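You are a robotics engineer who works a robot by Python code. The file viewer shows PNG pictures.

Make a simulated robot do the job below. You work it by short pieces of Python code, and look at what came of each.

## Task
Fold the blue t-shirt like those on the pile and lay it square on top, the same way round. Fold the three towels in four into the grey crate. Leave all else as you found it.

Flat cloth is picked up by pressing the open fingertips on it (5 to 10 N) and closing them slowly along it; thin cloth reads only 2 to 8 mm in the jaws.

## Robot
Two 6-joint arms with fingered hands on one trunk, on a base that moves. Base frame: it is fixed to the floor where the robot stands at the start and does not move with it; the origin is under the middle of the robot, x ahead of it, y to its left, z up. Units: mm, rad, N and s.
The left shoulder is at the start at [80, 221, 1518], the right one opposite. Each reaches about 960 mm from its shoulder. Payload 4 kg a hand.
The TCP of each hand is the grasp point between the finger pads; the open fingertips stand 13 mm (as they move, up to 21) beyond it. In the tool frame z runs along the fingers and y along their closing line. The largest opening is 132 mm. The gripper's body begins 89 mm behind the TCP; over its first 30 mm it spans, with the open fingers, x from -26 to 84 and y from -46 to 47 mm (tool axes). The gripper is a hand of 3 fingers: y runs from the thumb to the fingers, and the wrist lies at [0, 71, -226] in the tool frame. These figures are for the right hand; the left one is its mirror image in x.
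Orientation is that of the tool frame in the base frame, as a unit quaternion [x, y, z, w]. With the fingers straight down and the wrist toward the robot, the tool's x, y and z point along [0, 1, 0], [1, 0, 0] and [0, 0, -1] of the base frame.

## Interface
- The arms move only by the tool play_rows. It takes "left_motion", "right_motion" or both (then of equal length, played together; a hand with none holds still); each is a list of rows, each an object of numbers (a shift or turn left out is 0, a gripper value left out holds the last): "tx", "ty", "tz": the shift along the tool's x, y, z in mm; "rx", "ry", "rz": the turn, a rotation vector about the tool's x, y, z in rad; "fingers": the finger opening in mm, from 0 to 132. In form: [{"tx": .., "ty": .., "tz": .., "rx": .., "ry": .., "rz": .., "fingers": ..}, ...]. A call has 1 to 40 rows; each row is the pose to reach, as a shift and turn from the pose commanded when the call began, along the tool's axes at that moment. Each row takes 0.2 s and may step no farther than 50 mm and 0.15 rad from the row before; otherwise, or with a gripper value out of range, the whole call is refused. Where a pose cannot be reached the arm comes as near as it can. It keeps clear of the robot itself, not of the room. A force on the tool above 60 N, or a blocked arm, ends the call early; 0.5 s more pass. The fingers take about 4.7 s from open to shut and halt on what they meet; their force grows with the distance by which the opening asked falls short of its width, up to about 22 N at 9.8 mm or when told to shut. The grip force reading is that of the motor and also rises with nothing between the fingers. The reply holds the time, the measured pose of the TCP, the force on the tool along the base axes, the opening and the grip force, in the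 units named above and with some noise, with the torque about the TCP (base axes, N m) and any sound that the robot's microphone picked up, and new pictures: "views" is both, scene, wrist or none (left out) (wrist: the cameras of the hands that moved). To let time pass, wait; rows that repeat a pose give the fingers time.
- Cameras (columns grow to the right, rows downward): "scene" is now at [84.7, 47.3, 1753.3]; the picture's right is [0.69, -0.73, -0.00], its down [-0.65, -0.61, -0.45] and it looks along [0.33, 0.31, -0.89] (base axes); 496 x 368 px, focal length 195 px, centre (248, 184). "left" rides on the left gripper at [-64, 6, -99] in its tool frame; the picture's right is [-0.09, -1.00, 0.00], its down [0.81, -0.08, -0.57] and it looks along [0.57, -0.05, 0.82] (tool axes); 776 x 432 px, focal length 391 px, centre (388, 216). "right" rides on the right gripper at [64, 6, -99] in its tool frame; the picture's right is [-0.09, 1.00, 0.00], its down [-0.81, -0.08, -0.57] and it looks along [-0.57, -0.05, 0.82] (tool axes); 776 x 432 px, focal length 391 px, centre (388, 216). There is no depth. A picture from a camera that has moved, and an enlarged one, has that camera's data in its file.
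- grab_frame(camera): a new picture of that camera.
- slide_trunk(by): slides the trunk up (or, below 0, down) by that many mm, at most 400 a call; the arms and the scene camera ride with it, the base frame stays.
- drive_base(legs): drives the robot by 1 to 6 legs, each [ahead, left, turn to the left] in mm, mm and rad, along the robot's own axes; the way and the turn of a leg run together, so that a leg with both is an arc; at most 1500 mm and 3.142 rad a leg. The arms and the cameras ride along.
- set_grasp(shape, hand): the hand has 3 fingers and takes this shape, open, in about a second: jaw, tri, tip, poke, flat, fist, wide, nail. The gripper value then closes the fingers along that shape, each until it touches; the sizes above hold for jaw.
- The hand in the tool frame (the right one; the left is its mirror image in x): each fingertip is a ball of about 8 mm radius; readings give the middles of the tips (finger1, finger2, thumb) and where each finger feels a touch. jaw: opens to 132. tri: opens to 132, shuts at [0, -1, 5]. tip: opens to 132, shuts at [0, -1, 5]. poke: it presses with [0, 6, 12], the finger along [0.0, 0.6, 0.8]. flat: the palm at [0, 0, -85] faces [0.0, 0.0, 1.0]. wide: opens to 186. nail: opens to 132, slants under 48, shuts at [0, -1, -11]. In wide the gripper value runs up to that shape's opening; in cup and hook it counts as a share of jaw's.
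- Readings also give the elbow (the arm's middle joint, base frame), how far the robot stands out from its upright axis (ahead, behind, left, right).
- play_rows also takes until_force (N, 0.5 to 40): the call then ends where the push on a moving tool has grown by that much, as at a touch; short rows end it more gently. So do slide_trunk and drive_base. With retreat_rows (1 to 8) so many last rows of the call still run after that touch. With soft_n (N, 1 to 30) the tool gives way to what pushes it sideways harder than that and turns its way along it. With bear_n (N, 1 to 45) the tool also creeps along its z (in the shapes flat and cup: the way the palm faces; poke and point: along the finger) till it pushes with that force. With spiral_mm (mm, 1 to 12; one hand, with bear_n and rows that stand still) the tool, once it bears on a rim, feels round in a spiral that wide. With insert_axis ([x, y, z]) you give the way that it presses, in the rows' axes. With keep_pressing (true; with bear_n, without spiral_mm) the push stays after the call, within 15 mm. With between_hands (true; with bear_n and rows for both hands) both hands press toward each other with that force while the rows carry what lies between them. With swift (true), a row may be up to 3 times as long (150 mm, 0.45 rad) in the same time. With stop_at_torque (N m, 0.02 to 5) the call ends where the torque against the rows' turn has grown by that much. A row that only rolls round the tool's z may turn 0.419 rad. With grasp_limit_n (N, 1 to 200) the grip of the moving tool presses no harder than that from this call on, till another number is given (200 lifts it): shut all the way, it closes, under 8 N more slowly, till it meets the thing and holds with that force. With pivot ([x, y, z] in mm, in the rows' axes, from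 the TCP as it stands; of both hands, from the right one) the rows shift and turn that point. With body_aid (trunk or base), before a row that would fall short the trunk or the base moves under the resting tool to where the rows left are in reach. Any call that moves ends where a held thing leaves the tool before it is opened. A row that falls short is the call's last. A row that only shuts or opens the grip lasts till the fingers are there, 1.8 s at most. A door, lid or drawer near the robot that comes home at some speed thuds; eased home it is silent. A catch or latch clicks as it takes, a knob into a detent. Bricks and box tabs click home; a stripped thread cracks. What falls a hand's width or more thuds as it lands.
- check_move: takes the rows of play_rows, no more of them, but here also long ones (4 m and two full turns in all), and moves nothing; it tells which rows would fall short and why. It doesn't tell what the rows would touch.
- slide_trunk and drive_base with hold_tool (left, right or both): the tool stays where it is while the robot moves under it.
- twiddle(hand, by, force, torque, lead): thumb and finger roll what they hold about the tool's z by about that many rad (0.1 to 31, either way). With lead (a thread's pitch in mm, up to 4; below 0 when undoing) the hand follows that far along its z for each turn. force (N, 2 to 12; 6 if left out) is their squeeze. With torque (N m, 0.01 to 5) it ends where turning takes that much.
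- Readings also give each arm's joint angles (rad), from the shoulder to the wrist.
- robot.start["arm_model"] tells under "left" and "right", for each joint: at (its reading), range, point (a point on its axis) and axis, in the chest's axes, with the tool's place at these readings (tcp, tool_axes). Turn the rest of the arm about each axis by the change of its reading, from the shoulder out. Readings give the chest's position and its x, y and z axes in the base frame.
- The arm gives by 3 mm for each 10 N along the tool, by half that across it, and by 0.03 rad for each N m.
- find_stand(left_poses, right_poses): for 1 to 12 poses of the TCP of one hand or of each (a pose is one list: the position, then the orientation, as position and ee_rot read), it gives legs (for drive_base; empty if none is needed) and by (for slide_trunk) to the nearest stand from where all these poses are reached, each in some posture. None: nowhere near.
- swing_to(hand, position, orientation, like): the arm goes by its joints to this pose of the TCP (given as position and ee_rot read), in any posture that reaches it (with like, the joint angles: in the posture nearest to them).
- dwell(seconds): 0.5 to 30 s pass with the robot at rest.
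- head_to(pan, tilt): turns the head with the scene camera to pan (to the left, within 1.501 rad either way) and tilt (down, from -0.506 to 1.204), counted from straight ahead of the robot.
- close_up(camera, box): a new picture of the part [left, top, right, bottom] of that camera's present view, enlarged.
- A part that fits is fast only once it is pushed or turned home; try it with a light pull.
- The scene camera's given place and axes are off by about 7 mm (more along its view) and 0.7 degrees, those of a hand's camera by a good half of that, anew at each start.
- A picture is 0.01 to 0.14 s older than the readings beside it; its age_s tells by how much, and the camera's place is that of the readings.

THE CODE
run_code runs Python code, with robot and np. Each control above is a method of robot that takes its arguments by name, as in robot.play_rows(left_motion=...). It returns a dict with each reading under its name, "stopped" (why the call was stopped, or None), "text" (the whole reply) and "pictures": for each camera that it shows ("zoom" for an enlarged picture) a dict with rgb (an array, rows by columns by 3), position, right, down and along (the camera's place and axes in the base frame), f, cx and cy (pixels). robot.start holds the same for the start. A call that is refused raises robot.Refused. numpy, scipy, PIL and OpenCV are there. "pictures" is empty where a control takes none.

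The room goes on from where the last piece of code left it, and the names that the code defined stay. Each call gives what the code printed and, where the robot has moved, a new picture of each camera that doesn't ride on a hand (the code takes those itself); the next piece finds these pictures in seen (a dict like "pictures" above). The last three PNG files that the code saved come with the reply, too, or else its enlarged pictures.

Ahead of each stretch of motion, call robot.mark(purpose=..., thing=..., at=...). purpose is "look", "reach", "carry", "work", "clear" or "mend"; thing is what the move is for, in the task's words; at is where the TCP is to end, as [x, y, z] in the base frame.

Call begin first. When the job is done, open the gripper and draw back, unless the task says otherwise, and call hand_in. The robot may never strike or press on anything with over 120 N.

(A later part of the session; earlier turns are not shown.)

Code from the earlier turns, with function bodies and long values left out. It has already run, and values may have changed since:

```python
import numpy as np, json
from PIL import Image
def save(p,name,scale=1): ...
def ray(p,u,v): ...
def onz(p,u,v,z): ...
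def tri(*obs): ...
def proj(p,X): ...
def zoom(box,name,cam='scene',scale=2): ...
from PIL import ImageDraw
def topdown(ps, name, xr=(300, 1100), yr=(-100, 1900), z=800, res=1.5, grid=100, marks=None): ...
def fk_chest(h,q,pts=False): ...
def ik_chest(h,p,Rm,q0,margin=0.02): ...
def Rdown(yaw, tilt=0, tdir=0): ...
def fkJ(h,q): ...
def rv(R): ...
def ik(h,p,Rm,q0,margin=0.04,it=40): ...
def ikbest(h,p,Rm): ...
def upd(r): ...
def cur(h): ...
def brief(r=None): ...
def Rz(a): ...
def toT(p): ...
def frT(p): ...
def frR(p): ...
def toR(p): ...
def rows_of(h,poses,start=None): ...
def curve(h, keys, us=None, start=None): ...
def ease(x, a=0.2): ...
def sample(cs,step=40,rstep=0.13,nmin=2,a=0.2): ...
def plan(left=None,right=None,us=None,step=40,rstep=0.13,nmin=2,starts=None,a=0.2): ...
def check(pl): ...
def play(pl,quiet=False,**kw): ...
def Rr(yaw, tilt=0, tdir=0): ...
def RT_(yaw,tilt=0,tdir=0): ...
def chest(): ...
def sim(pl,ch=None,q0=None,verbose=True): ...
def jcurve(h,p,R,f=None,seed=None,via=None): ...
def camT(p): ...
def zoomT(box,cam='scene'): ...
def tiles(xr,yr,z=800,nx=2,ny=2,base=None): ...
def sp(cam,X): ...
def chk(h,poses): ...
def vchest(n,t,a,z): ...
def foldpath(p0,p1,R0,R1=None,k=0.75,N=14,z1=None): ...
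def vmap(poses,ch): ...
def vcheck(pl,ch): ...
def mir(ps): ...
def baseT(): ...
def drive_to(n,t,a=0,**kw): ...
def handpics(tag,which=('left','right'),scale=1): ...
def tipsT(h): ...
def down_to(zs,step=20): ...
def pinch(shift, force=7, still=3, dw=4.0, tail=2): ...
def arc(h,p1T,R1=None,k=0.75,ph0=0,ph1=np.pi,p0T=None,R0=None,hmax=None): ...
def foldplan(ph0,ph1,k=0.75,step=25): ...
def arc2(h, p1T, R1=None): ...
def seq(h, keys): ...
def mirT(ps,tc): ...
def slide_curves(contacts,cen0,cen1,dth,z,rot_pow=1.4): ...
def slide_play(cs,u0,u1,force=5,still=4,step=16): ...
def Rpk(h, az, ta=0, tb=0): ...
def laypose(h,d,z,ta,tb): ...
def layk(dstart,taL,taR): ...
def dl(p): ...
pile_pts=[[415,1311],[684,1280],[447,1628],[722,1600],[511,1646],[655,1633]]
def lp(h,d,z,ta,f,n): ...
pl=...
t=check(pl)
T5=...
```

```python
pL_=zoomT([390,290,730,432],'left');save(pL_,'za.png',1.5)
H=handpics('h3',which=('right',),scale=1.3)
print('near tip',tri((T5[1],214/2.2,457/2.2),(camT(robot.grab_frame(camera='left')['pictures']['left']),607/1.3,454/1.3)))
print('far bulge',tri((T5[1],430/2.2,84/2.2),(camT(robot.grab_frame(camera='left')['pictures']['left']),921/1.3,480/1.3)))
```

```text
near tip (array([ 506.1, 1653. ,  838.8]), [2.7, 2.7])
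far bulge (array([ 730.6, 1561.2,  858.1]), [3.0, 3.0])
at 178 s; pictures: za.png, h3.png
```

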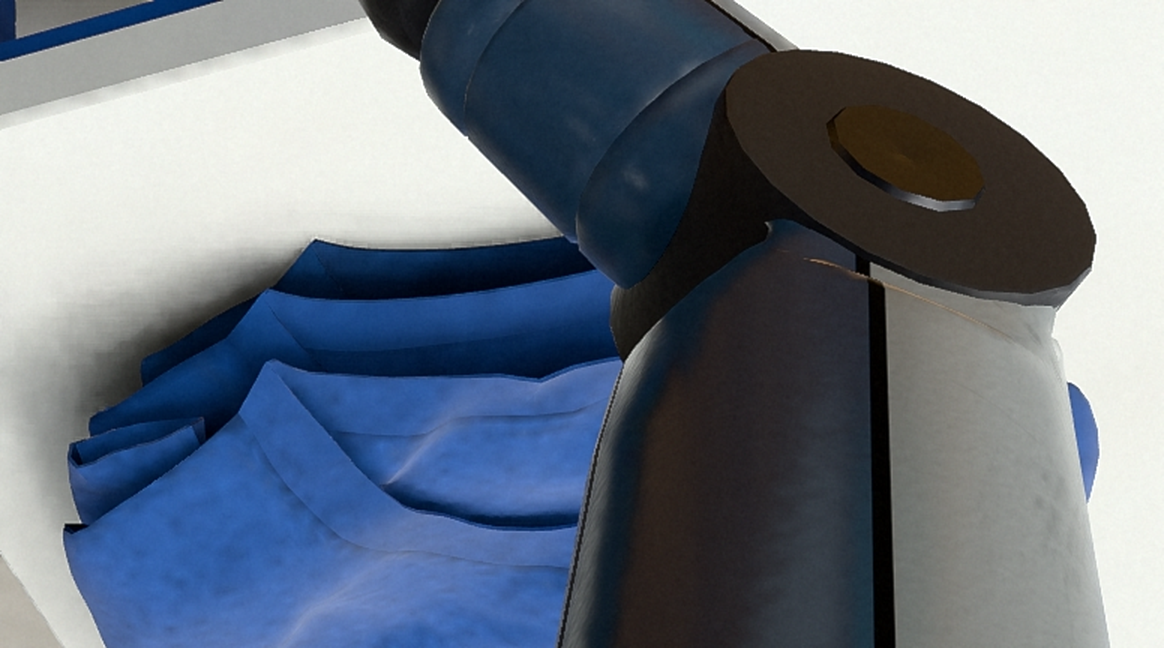

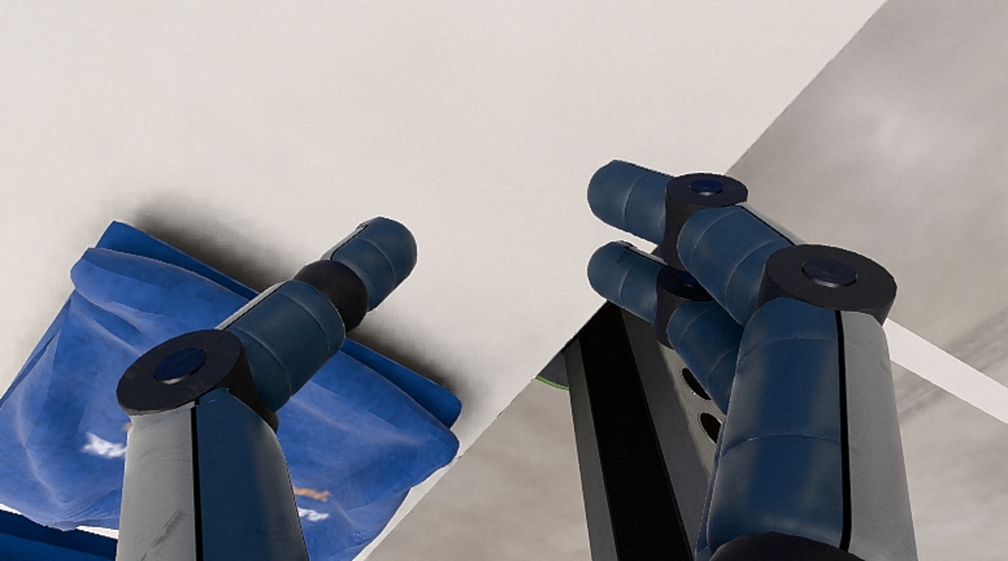

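```python
robot.mark(purpose='reach',thing='far shoulder of the folded blue t-shirt',at=frT([720,1680,885]).tolist())
pl=plan(left=[(frT([640,1800,950]),RT_(2.7,0.15,-1.57),None),(frT([720,1680,885]),RT_(2.55,0.3,-1.9),None)],step=40)
sim(pl);t=check(pl);print(t.split('\n')[0])
if t.startswith('every'):
    r=play(pl)
    H=handpics('h3',which=('left',),scale=1.5)
```

```text
left n 11 maxerr 0.2 at 10 q end [0.13, 0.37, 0.0, 1.23, 0.72, -1.19, 2.41] q6min -1.71 elbow zmin 1087
every row is in reach
left pos [ 352.9 1793.8  885. ] T [ 719.9 1680.5  885. ] F [-1.2, -2.3, 1.3] w 43.8 gf 0.0 q [0.131, 0.353, 0.0, 1.267, 0.716, -1.201, 2.417]
right pos [ 280.9 1162.7  990.9] T [ 517.6 1078.3  990.9] F [-0.4, -0.8, 0.5] w 44.4 gf 0.1 q [0.684, 0.056, 0.0, 2.025, 0.693, -1.815, 2.082]
t 180.5 base [-223.6, 1487.8, 0.201] chest z 1456.5
at 181 s; pictures: scene, h3.png
```

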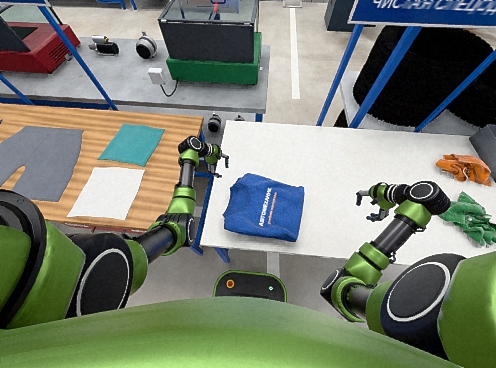

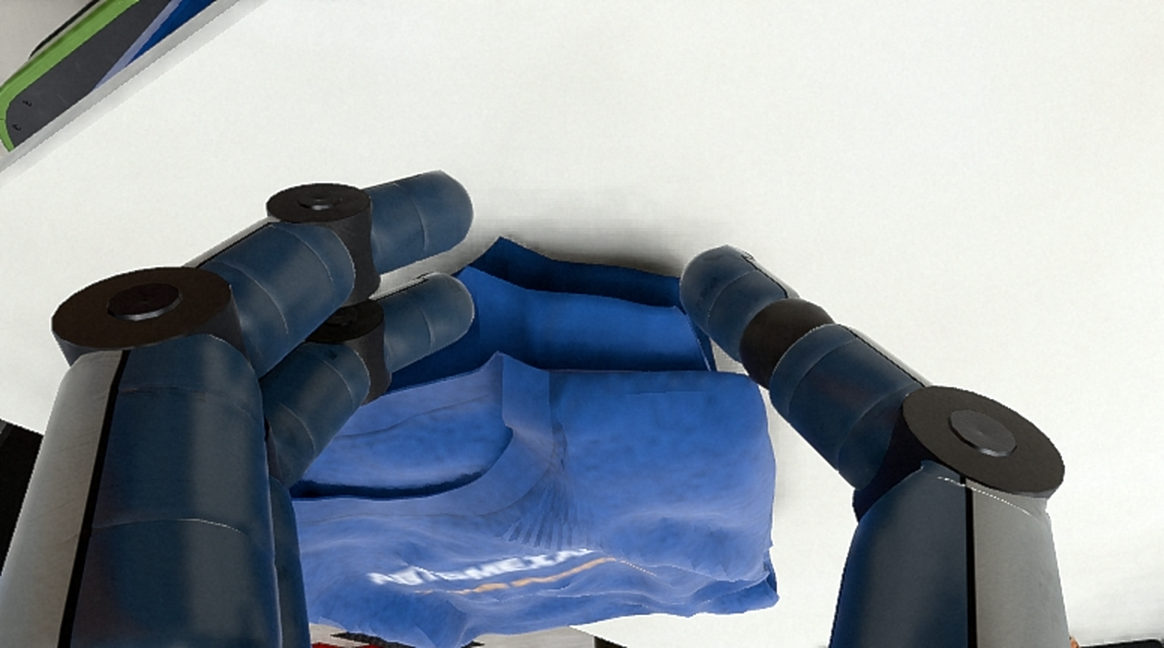

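```python
Lh=H['left']
pz=zoomT([290,200,560,420],'left');save(pz,'za.png',1.5)
print('collar tip',tri((T5[1],307/2.2,185/2.2),(Lh,499/1.5,352/1.5)))
print('neck seam',tri((T5[1],358/2.2,168/2.2),(Lh,556/1.5,445/1.5)))
print('corner',tri((T5[1],415/2.2,88/2.2),(Lh,752/1.5,378/1.5)))
print('pile tip',tri((T5[1],278/2.2,215/2.2),(Lh,470/1.5,266/1.5)))
print('K of print',tri((T5[1],640/2.2,215/2.2),(Lh,590/1.5,551/1.5)),'A',tri((T5[1],560/2.2,555/2.2),(Lh,372/1.5,579/1.5)))
```

```text
collar tip (array([ 665.6, 1626.8,  846.6]), [4.0, 4.0])
neck seam (array([ 667.9, 1596.1,  868.1]), [2.3, 2.3])
corner (array([ 734.8, 1570.9,  849. ]), [1.5, 1.5])
pile tip (array([ 662. , 1643.8,  818.1]), [2.4, 2.4])
K of print (array([ 629.7, 1454. ,  871.4]), [23.7, 23.7]) A (array([ 466. , 1474.6,  853.9]), [3.2, 3.2])
at 181 s; pictures: za.png
```

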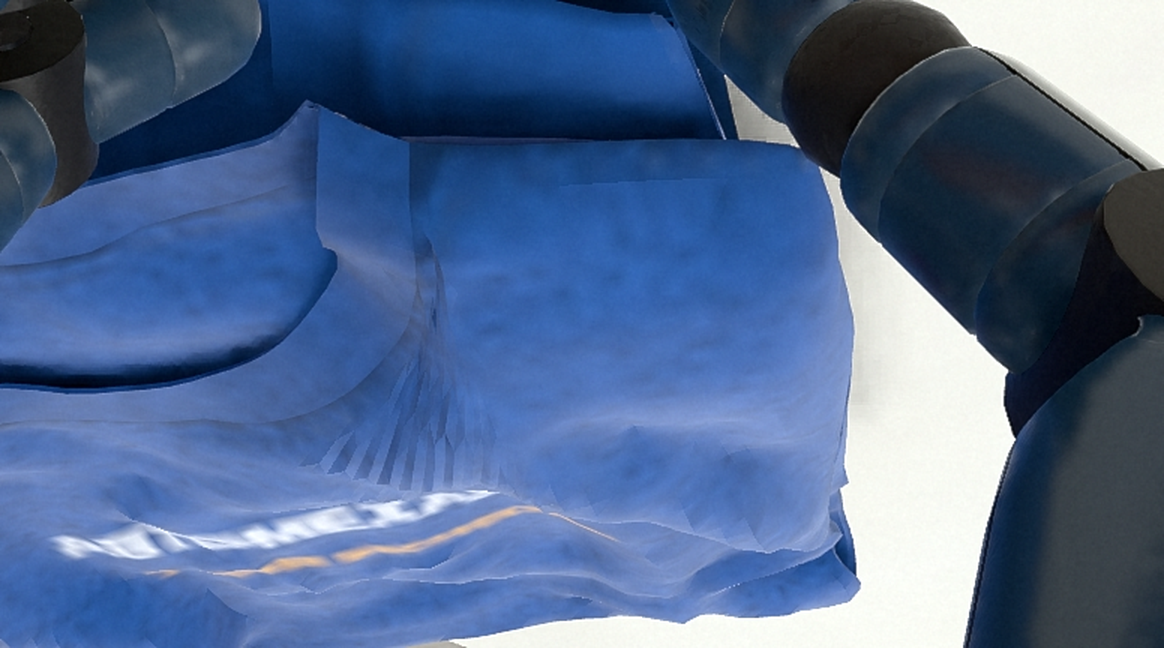

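```python
robot.mark(purpose='work',thing='pat the folded blue t-shirt flat',at=frT([690,1545,862]).tolist())
pl=plan(left=[(frT([705,1610,912]),RT_(2.3,0.15,-1.9),None),(frT([690,1545,900]),RT_(2.0),50),(frT([690,1545,872]),RT_(2.0),50)],us=[0.4,0.78,1],step=22)
sim(pl);r=play(pl)
r=upd(robot.play_rows(left_motion=[{'tx':0}]*8,bear_n=7));brief(r)
H=handpics('h3',which=('left',),scale=1.3)
```

```text
left n 14 maxerr 0.5 at 1 q end [-0.21, 0.33, 0.0, 1.31, 0.58, -1.22, 2.13] q6min -1.30 elbow zmin 1112
left pos [ 351.6 1654.7  872.2] T [ 689.6 1544.7  872.2] F [0.2, -2.0, 1.3] w 50.0 gf 0.0 q [-0.213, 0.312, 0.0, 1.332, 0.576, -1.23, 2.135]
right pos [ 281.1 1162.3  990.7] T [ 517.8 1077.9  990.7] F [-0.5, -0.7, 0.4] w 44.4 gf 0.0 q [0.684, 0.056, 0.0, 2.025, 0.693, -1.813, 2.082]
t 183.8 base [-223.6, 1487.8, 0.201] chest z 1456.5
left pos [ 351.5 1654.8  863.7] T [ 689.5 1544.8  863.7] F [-0.2, -2.1, 1.2] w 50.0 gf 0.0 q [-0.213, 0.312, 0.0, 1.307, 0.581, -1.21, 2.119]
right pos [ 281.1 1162.3  990.7] T [ 517.8 1077.9  990.7] F [-0.2, -0.6, 0.7] w 44.4 gf 0.1 q [0.684, 0.056, 0.0, 2.025, 0.693, -1.813, 2.082]
t 185.9 base [-223.6, 1487.8, 0.201] chest z 1456.5
at 186 s; pictures: scene, h3.png
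```

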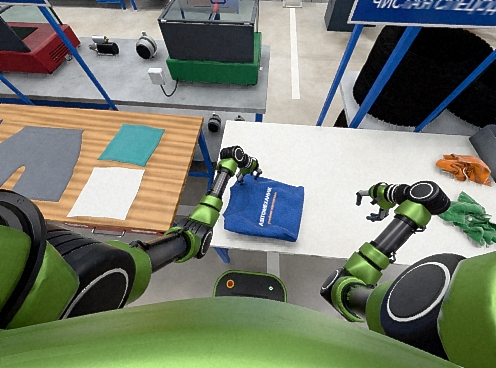

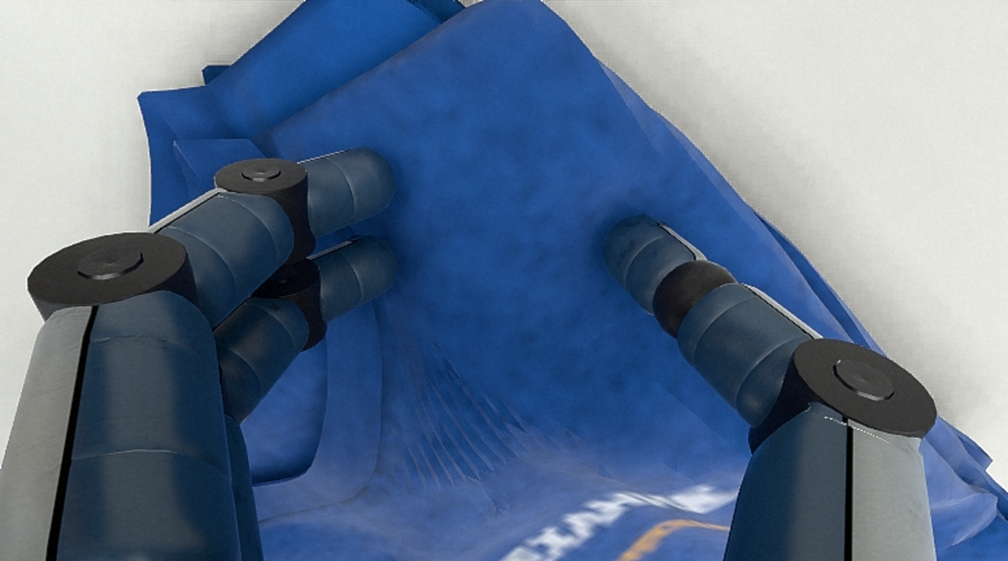

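```python
r=upd(robot.play_rows(left_motion=[{'tz':4*i} for i in range(1,7)],until_force=5));brief(r)
p=toT(cur('left')[0])
robot.mark(purpose='clear',thing='folded blue t-shirt on the pile',at=frT([720,1680,895]).tolist())
pl=plan(left=[(frT([p[0],p[1]+3,895]),RT_(2.0),None),(frT([705,1610,912]),RT_(2.3,0.15,-1.9),None),(frT([720,1680,895]),RT_(2.55,0.3,-1.9),None)],step=30)
r=play(pl)
H=handpics('h3',which=('left',),scale=1.5)
T5=tiles((380,780),(1230,1720),z=840,nx=1,ny=1);save(T5[1],'za.png',2.2)
```

```text
STOPPED: stopped in row 6 (left hand): the force on the tool changed by as much as was asked; the commanded pose now lies on the row's line, as far along as the tool got
left pos [ 352.3 1654.1  848.9] T [ 690.1 1544.   848.9] F [-0.5, -2.0, 2.1] w 50.0 gf 0.1 q [-0.215, 0.319, 0.0, 1.255, 0.592, -1.169, 2.093]
right pos [ 281.2 1162.3  990.7] T [ 517.9 1077.9  990.7] F [-0.3, -0.8, 0.7] w 44.4 gf 0.1 q [0.684, 0.058, 0.0, 2.023, 0.693, -1.813, 2.082]
t 190.9 base [-223.6, 1487.8, 0.201] chest z 1456.4
left pos [ 352.7 1793.4  894.6] T [ 719.6 1680.1  894.6] F [-0.7, -3.4, 1.2] w 49.7 gf 0.1 q [0.134, 0.354, 0.0, 1.29, 0.721, -1.229, 2.431]
right pos [ 281.  1162.8  990.9] T [ 517.8 1078.4  990.9] F [-0.2, -0.7, 0.9] w 44.4 gf 0.0 q [0.684, 0.056, 0.0, 2.025, 0.693, -1.813, 2.082]
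t 193.5 base [-223.6, 1487.8, 0.201] chest z 1456.5
at 193 s; pictures: scene, h3.png, za.png
```

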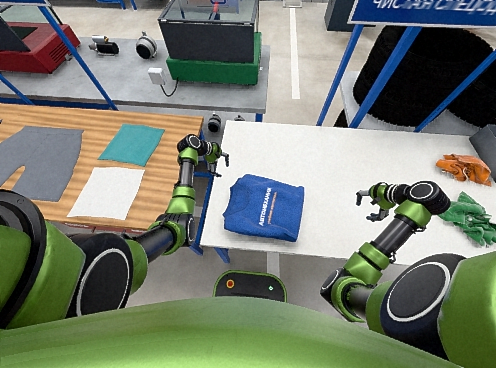

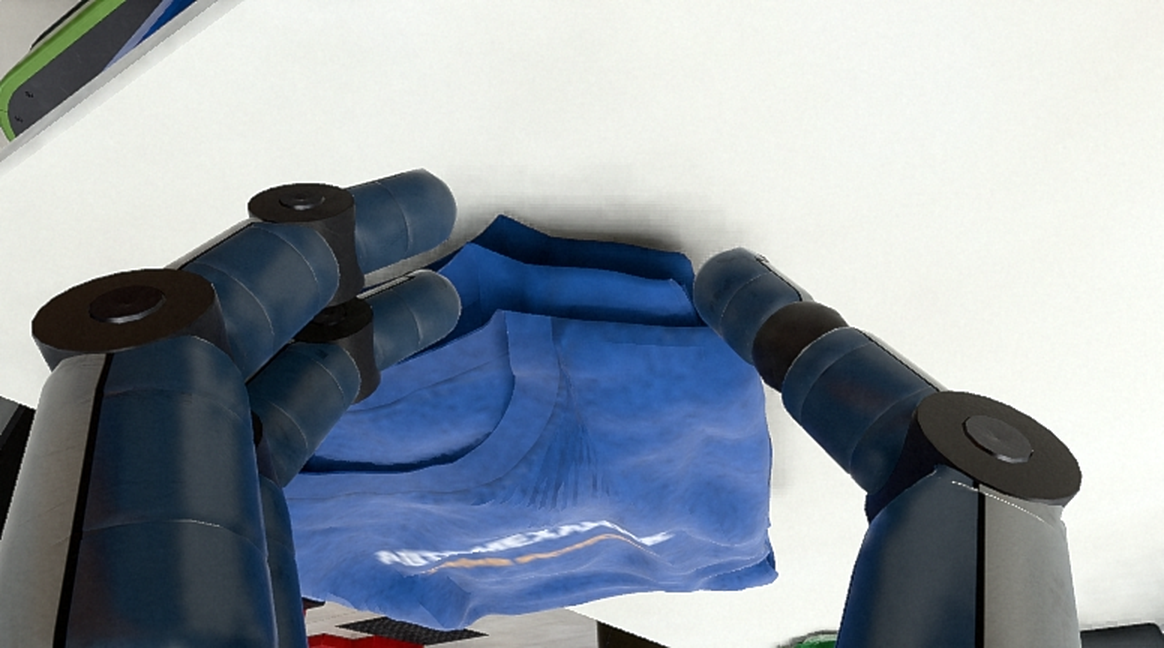

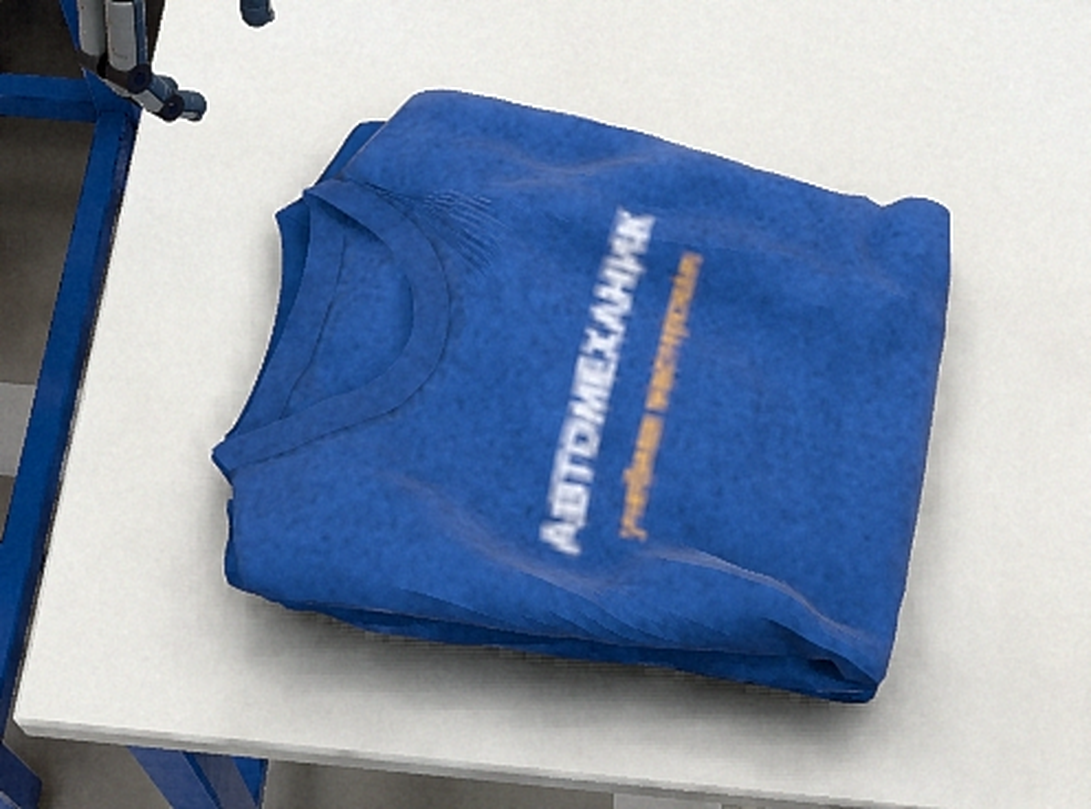

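```python
robot.mark(purpose='clear',thing='folded blue t-shirt on the pile',at=frR([440,430,1000]).tolist())
pl=plan(left=[(frR([540,300,965]),Rr(2.65,0.12,-1.9),None),(frR([440,430,1000]),Rr(2.7),None)],step=45)
sim(pl);r=play(pl,quiet=True)
robot.mark(purpose='reach',thing='towels',at=frT([570,1030,1000]).tolist())
r=drive_to(130,600);brief(r)
T6=tiles((370,1170),(-60,800),nx=3,ny=3);save(T6[0],'s6.png',2)
topdown(T6,'t6.png',xr=(330,1200),yr=(-100,900),res=0.9,z=805);
```

```text
left n 10 maxerr 0.1 at 9 q end [0.69, 0.09, 0.0, 2.01, 0.63, -1.72, 2.23] q6min -1.72 elbow zmin 1087
baseT [128.1 600.3] -0.005
left pos [ 343.  1124.6  999.8] T [ 570.4 1028.1  999.8] F [-0.1, -1.0, 1.6] w 49.7 gf 0.1 q [0.684, 0.077, 0.0, 2.026, 0.623, -1.723, 2.234]
right pos [506.1 291.4 991.4] T [555.8 179.2 991.4] F [-0.4, -1.6, -0.3] w 44.4 gf 0.1 q [0.684, 0.058, 0.0, 2.023, 0.691, -1.813, 2.082]
t 201.0 base [-0.2, 613.8, 0.206] chest z 1456.5
at 201 s; pictures: scene, s6.png, t6.png
```

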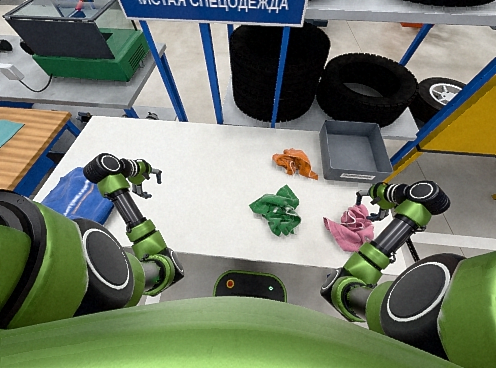

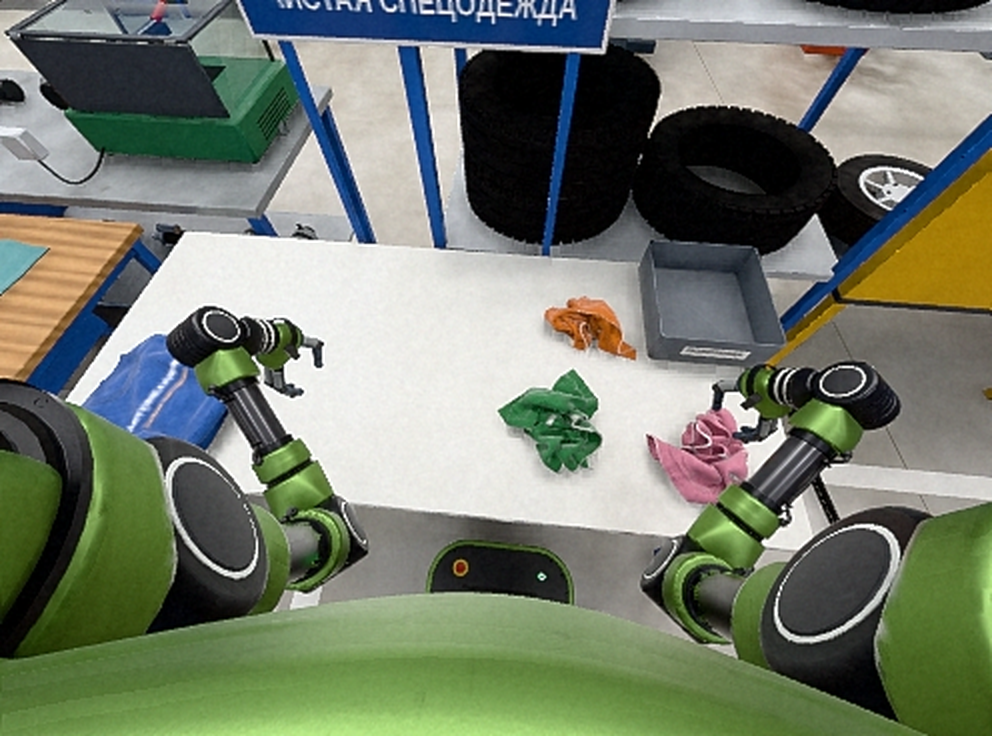

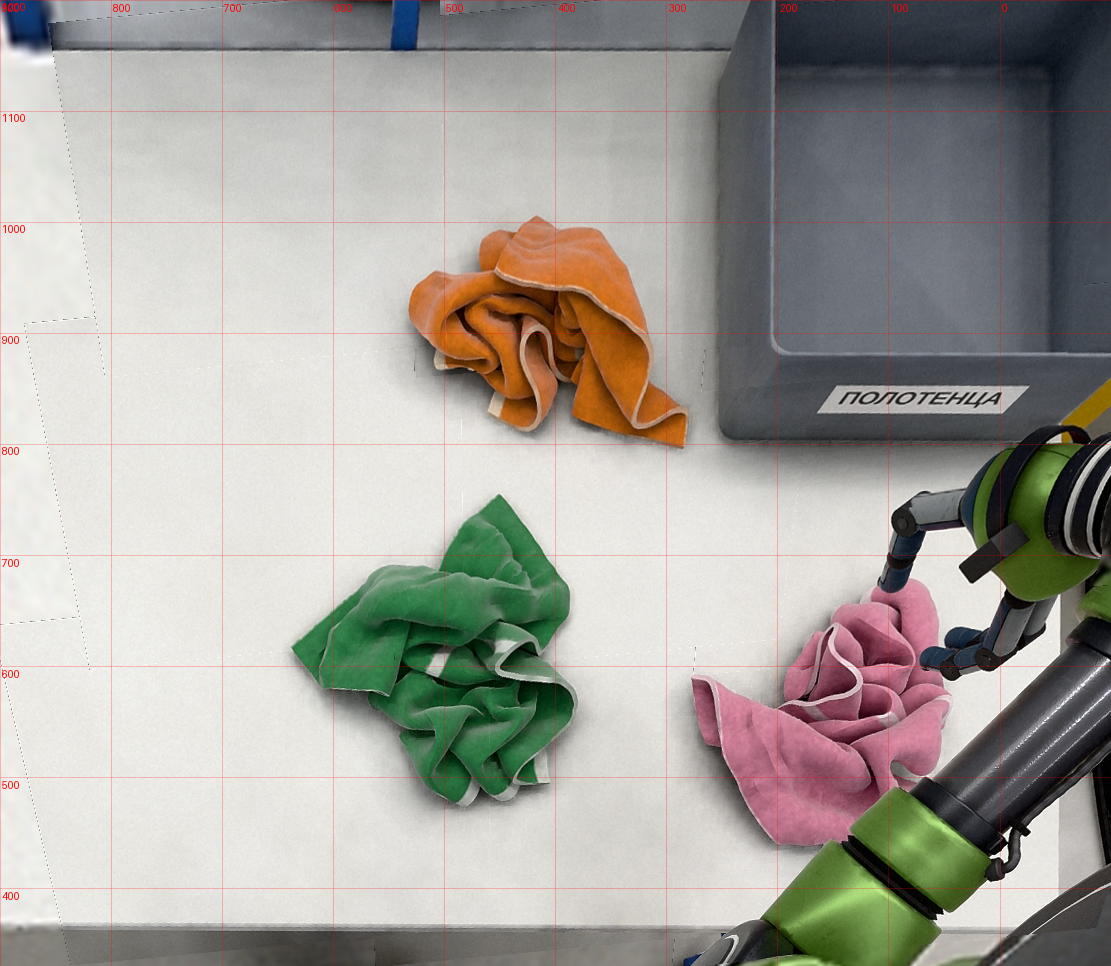

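```python
def zoom_at(c,half,name=None,z=815,scale=2.2,cam='scene'):
    base=camT(robot.grab_frame(camera=cam)['pictures'][cam]);Hh,Ww=base['rgb'].shape[:2]
    uv=proj(base,np.array([[c[0]+a*half,c[1]+b*half,z] for a in(-1,1) for b in(-1,1)]))
    b=np.clip(np.r_[uv.min(0),uv.max(0)],0,[Ww,Hh,Ww,Hh]);p=zoomT(b,cam)
    if name:save(p,name,scale)
    return p
Zg=zoom_at([615,505],150,'za.png');Zo=zoom_at([900,405],130,'zb.png');Zk=zoom_at([560,160],130,'zc.png')
```

```text
at 201 s; pictures: za.png, zb.png, zc.png
```

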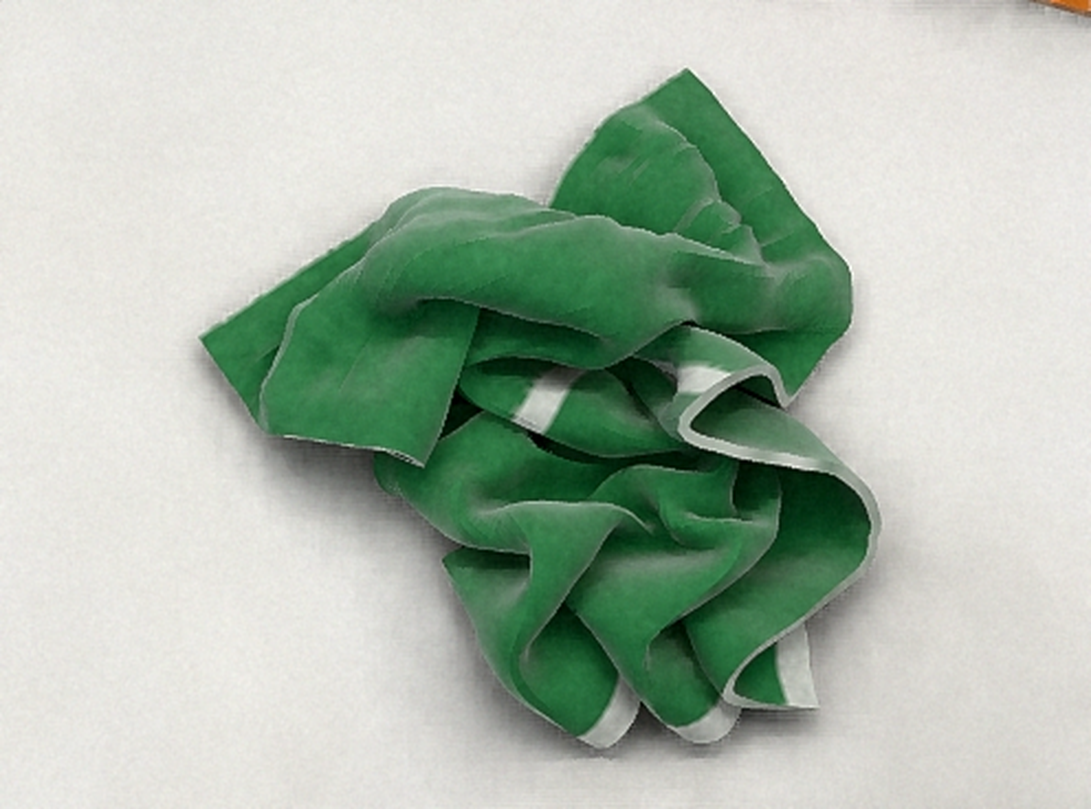

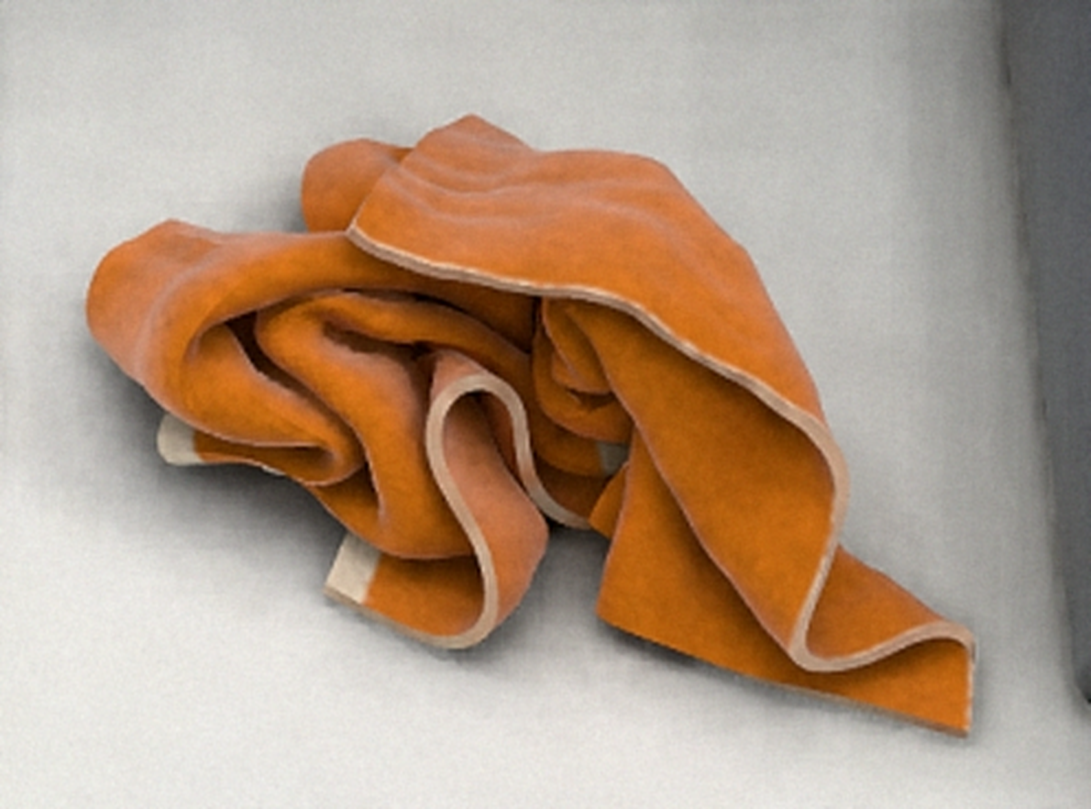

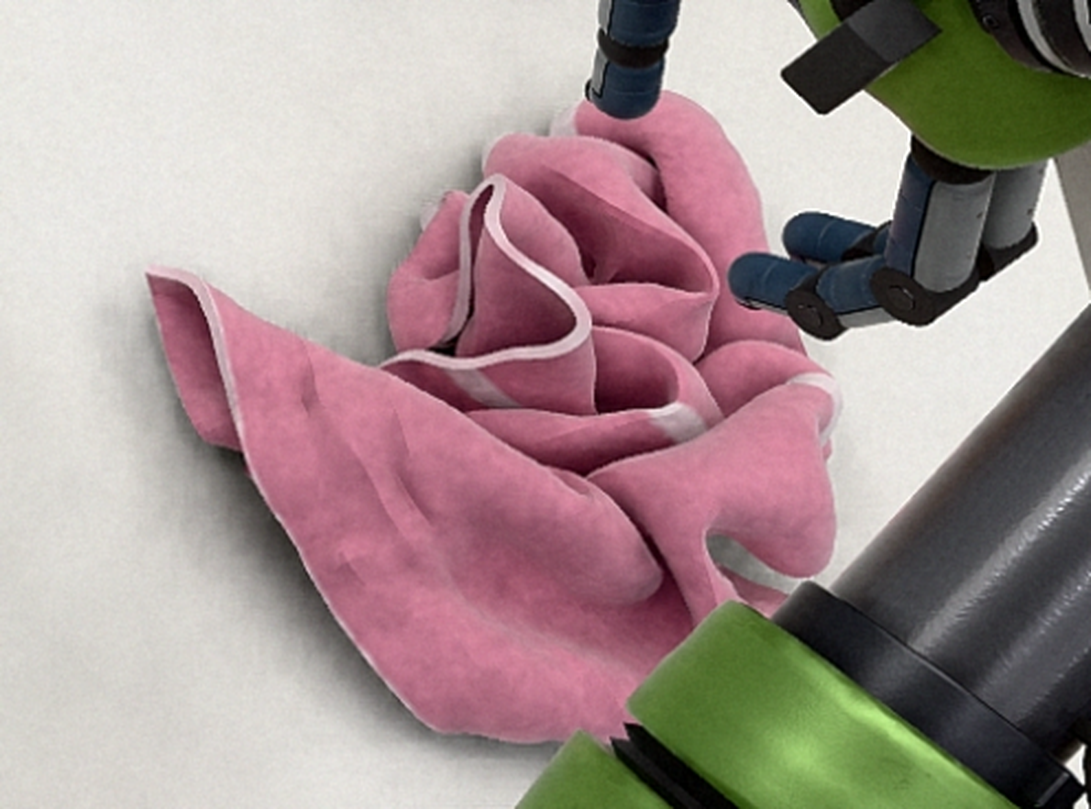

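```python
Zg1=zoom_at([625,580],70,'za.png');Zg2=zoom_at([690,440],75,'zb.png');Zg3=zoom_at([530,470],80,'zc.png')
```

```text
at 201 s; pictures: za.png, zb.png, zc.png
```

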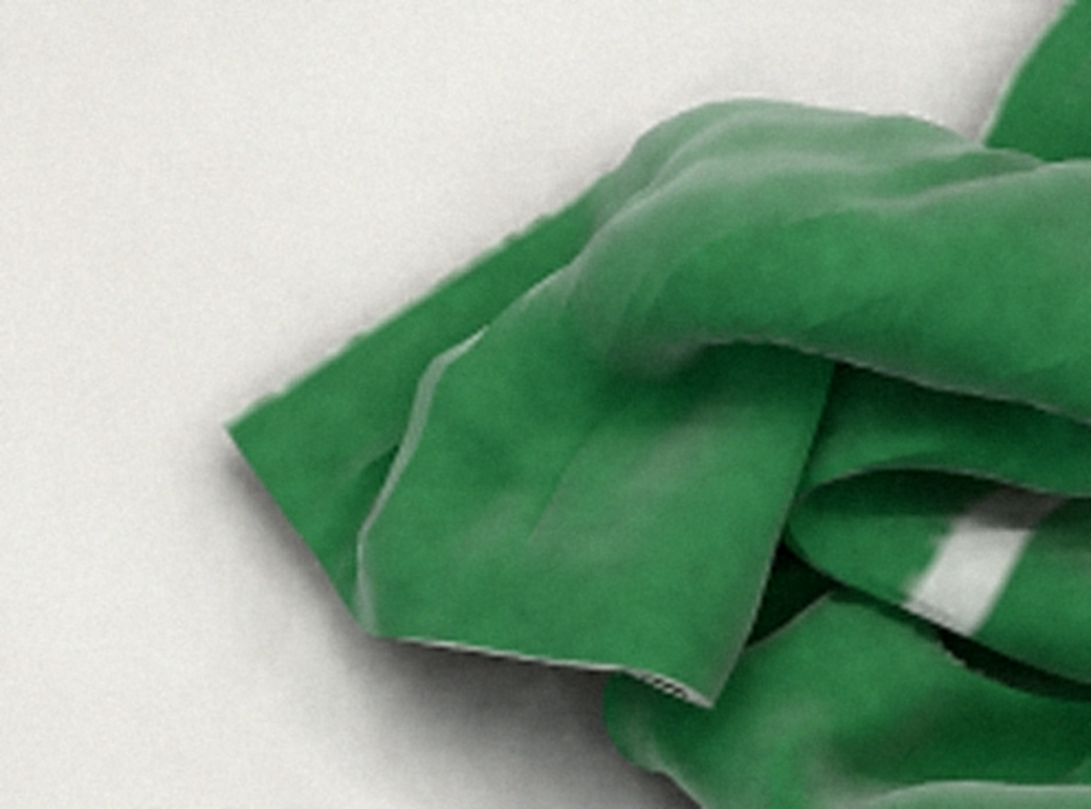

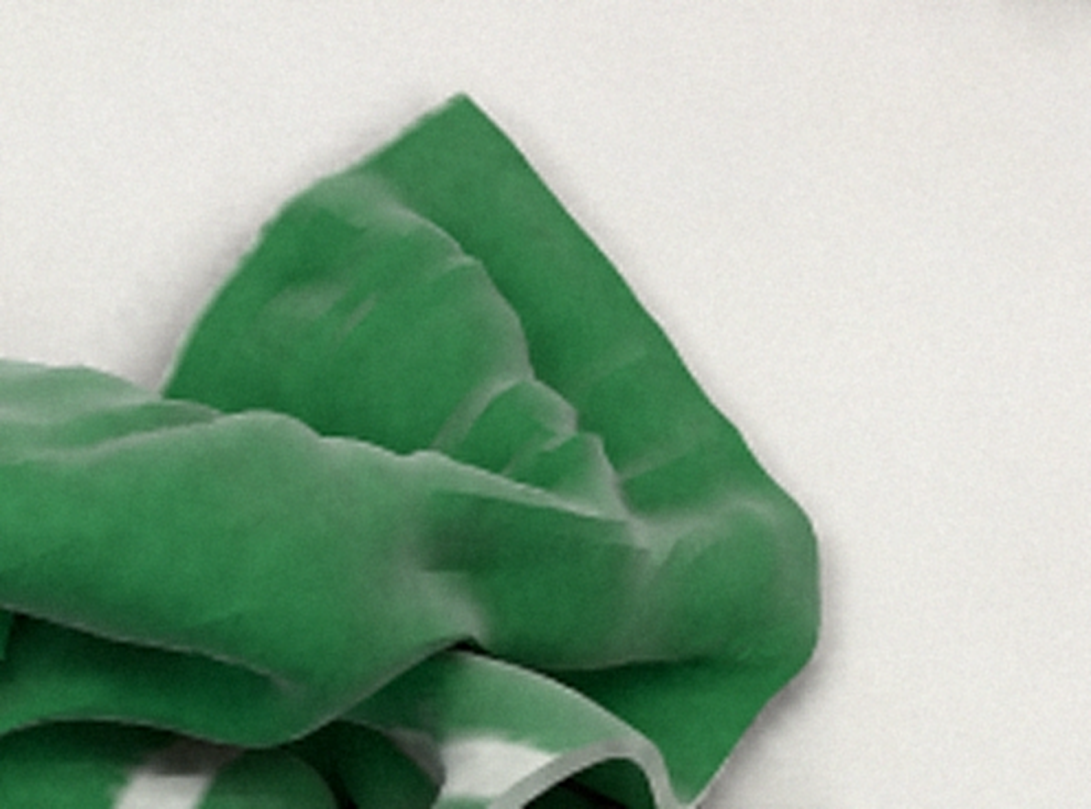

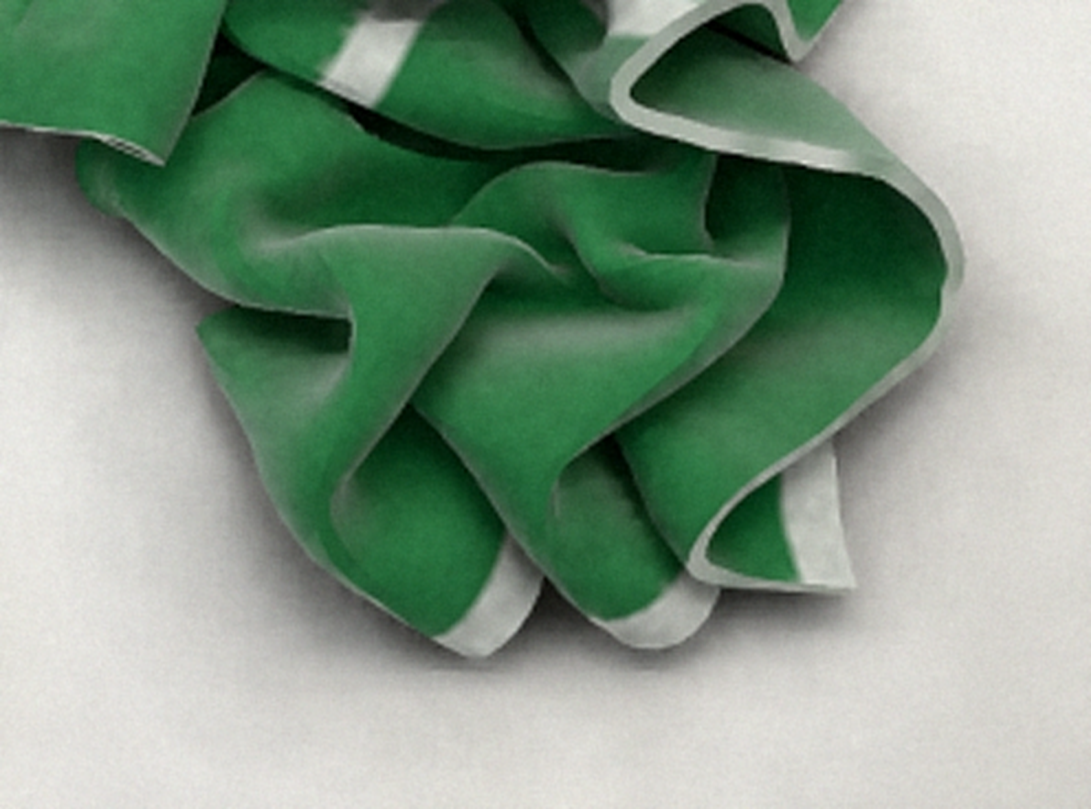

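```python
def px(p,u,v,z=803,s=2.2): return onz(p,u/s,v/s,z)
A=px(Zg2,463,95);A2=px(Zg2,330,178);A3=px(Zg2,640,310)
B=px(Zg1,227,428);B2=px(Zg1,560,210);B3=px(Zg1,365,628)
def ang(v): return round(float(np.arctan2(v[1],v[0])),2)
print(A,ang(A2-A),ang(A3-A),B,ang(B2-B),ang(B3-B))
def u_(a): return np.array([np.cos(a),np.sin(a),0])
off=np.array([-4,2,0])
gA=A+off+u_(ang(A2-A))*36+u_(ang(A3-A))*16
gB=B+off+u_(ang(B2-B))*36+u_(ang(B3-B))*14
print(gA,gB)
for yR in (-0.85,-1.0):
    pl=plan(left=[(frT([620,800,930]),RT_(2.4),None),(frT(np.r_[gB[:2],865]),RT_(2.25),36)],right=[(frT([680,330,930]),RT_(-1.6),None),(frT(np.r_[gA[:2],865]),RT_(yR),36)],us=[0.55,1],step=42)
    sim(pl);print(check(pl).split('\n')[0])
```

```text
[756.5 450.9 803. ] 2.26 -2.49 [618.6 638.5 803. ] -0.86 -2.48
[716.9 470.9 803. ] [627.  604.6 803. ]
left n 17 maxerr 0.5 at 4 q end [-0.39, 0.07, 0.0, 1.63, 0.35, -1.09, 2.58] q6min -1.71 elbow zmin 1081
right n 17 maxerr 0.5 at 0 q end [-0.08, 0.53, 0.0, 0.97, 0.58, -1.91, 1.01] q6min -1.93 elbow zmin 1085
every row is in reach
left n 17 maxerr 0.5 at 4 q end [-0.39, 0.07, 0.0, 1.63, 0.35, -1.09, 2.58] q6min -1.71 elbow zmin 1081
right n 17 maxerr 0.5 at 0 q end [-0.07, 0.49, 0.0, 1.03, 0.62, -1.85, 1.14] q6min -1.90 elbow zmin 1085
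every row is in reach
at 201 s; pictures: scene
```

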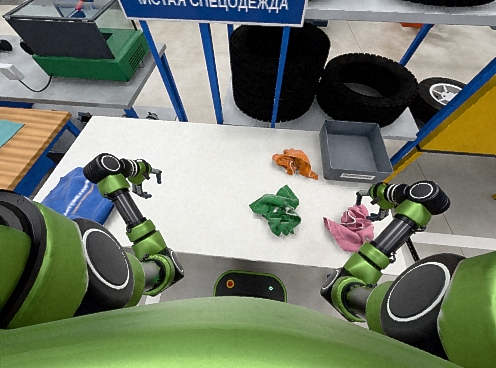

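```python
def handmark(tag,Hs,z=803,scale=1.3):
    ims=[]
    for h,c in Hs.items():
        im=Image.fromarray(np.asarray(c['rgb']).astype(np.uint8)).resize((int(776*scale),int(432*scale)),Image.LANCZOS);d=ImageDraw.Draw(im)
        for t in tipsT(h):
            ring=np.array([[t[0]+8*np.cos(a),t[1]+8*np.sin(a),z] for a in np.linspace(0,2*np.pi,17)])
            d.line([tuple(x) for x in proj(c,ring)*scale],fill=(255,255,0),width=2)
        ims.append(np.asarray(im))
    Image.fromarray(np.vstack(ims)).save(tag+'.png')
robot.mark(purpose='reach',thing='two corners of the green towel',at=frT(np.r_[gB[:2],816]).tolist())
pl=plan(left=[(frT([620,800,940]),RT_(2.4),None),(frT(np.r_[gB[:2],880]),RT_(2.27),36)],right=[(frT([690,330,940]),RT_(-1.6),None),(frT(np.r_[gA[:2],880]),RT_(-0.92),36)],us=[0.55,1],step=42)
sim(pl);r=play(pl)
H=handpics('h1');handmark('h1',H)
```

```text
left n 17 maxerr 0.5 at 3 q end [-0.4, 0.07, 0.0, 1.67, 0.33, -1.12, 2.62] q6min -1.71 elbow zmin 1081
right n 17 maxerr 0.5 at 0 q end [-0.07, 0.5, 0.0, 1.05, 0.61, -1.92, 1.1] q6min -1.94 elbow zmin 1085
left pos [486.8 721.5 880.3] T [626.8 603.9 880.3] F [-0.5, -1.8, 1.3] w 35.0 gf 0.0 q [-0.403, 0.058, 0.0, 1.691, 0.323, -1.129, 2.63]
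right pos [602.5 609.2 879.9] T [716.5 469.9 879.9] F [-0.6, -0.8, -0.6] w 37.1 gf 0.2 q [-0.073, 0.483, 0.0, 1.096, 0.613, -1.937, 1.11]
t 205.6 base [-0.2, 613.7, 0.206] chest z 1456.4
at 206 s; pictures: scene, h1.png
```

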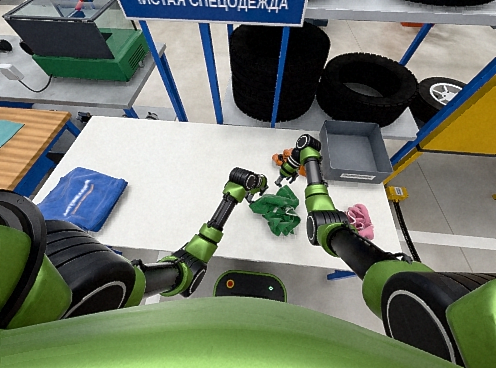

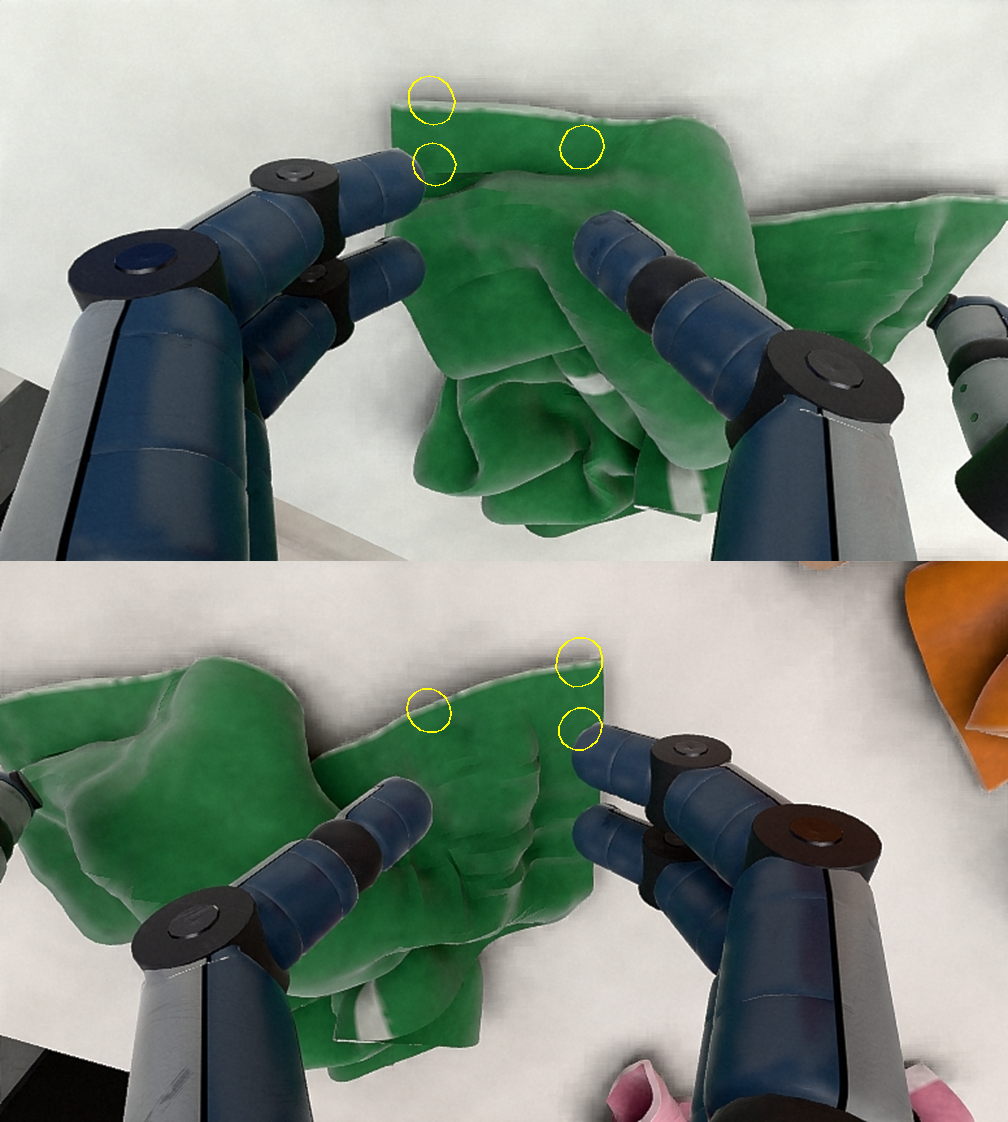

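```python
gR=toT(cur('right')[0])+u_(-2.5)*9+u_(2.26)*1;gL=toT(cur('left')[0])+u_(-2.48)*4+u_(2.27)*3
pl=plan(left=[(frT(np.r_[gL[:2],850]),RT_(2.27),None),(frT(np.r_[gL[:2],821]),RT_(2.27),None)],right=[(frT(np.r_[gR[:2],850]),RT_(-0.87),None),(frT(np.r_[gR[:2],821]),RT_(-0.87),None)],us=[0.5,1],step=18)
sim(pl);r=play(pl,quiet=True)
r=pinch({'left':0,'right':0},force=8)
H=handpics('h2',scale=1.3)
```

```text
left n 5 maxerr 1.5 at 1 q end [-0.4, 0.06, 0.0, 1.51, 0.36, -0.96, 2.56] q6min -1.10 elbow zmin 1084
right n 5 maxerr 1.5 at 1 q end [-0.07, 0.53, 0.0, 0.84, 0.56, -1.79, 0.95] q6min -1.92 elbow zmin 1144
left pos [482.3 720.8 814.4] T [622.3 604.1 814.4] F [-1.5, -1.5, 7.3] w 9.8 gf 21.9 q [-0.405, 0.049, 0.0, 1.506, 0.368, -0.934, 2.552]
right pos [597.8 604.5 815.3] T [710.9 466.2 815.3] F [-1.1, -1.6, 7.8] w 11.2 gf 21.5 q [-0.072, 0.529, 0.0, 0.827, 0.557, -1.778, 0.932]
t 211.8 base [-0.2, 613.7, 0.206] chest z 1456.6
at 212 s; pictures: scene, h2.png
```

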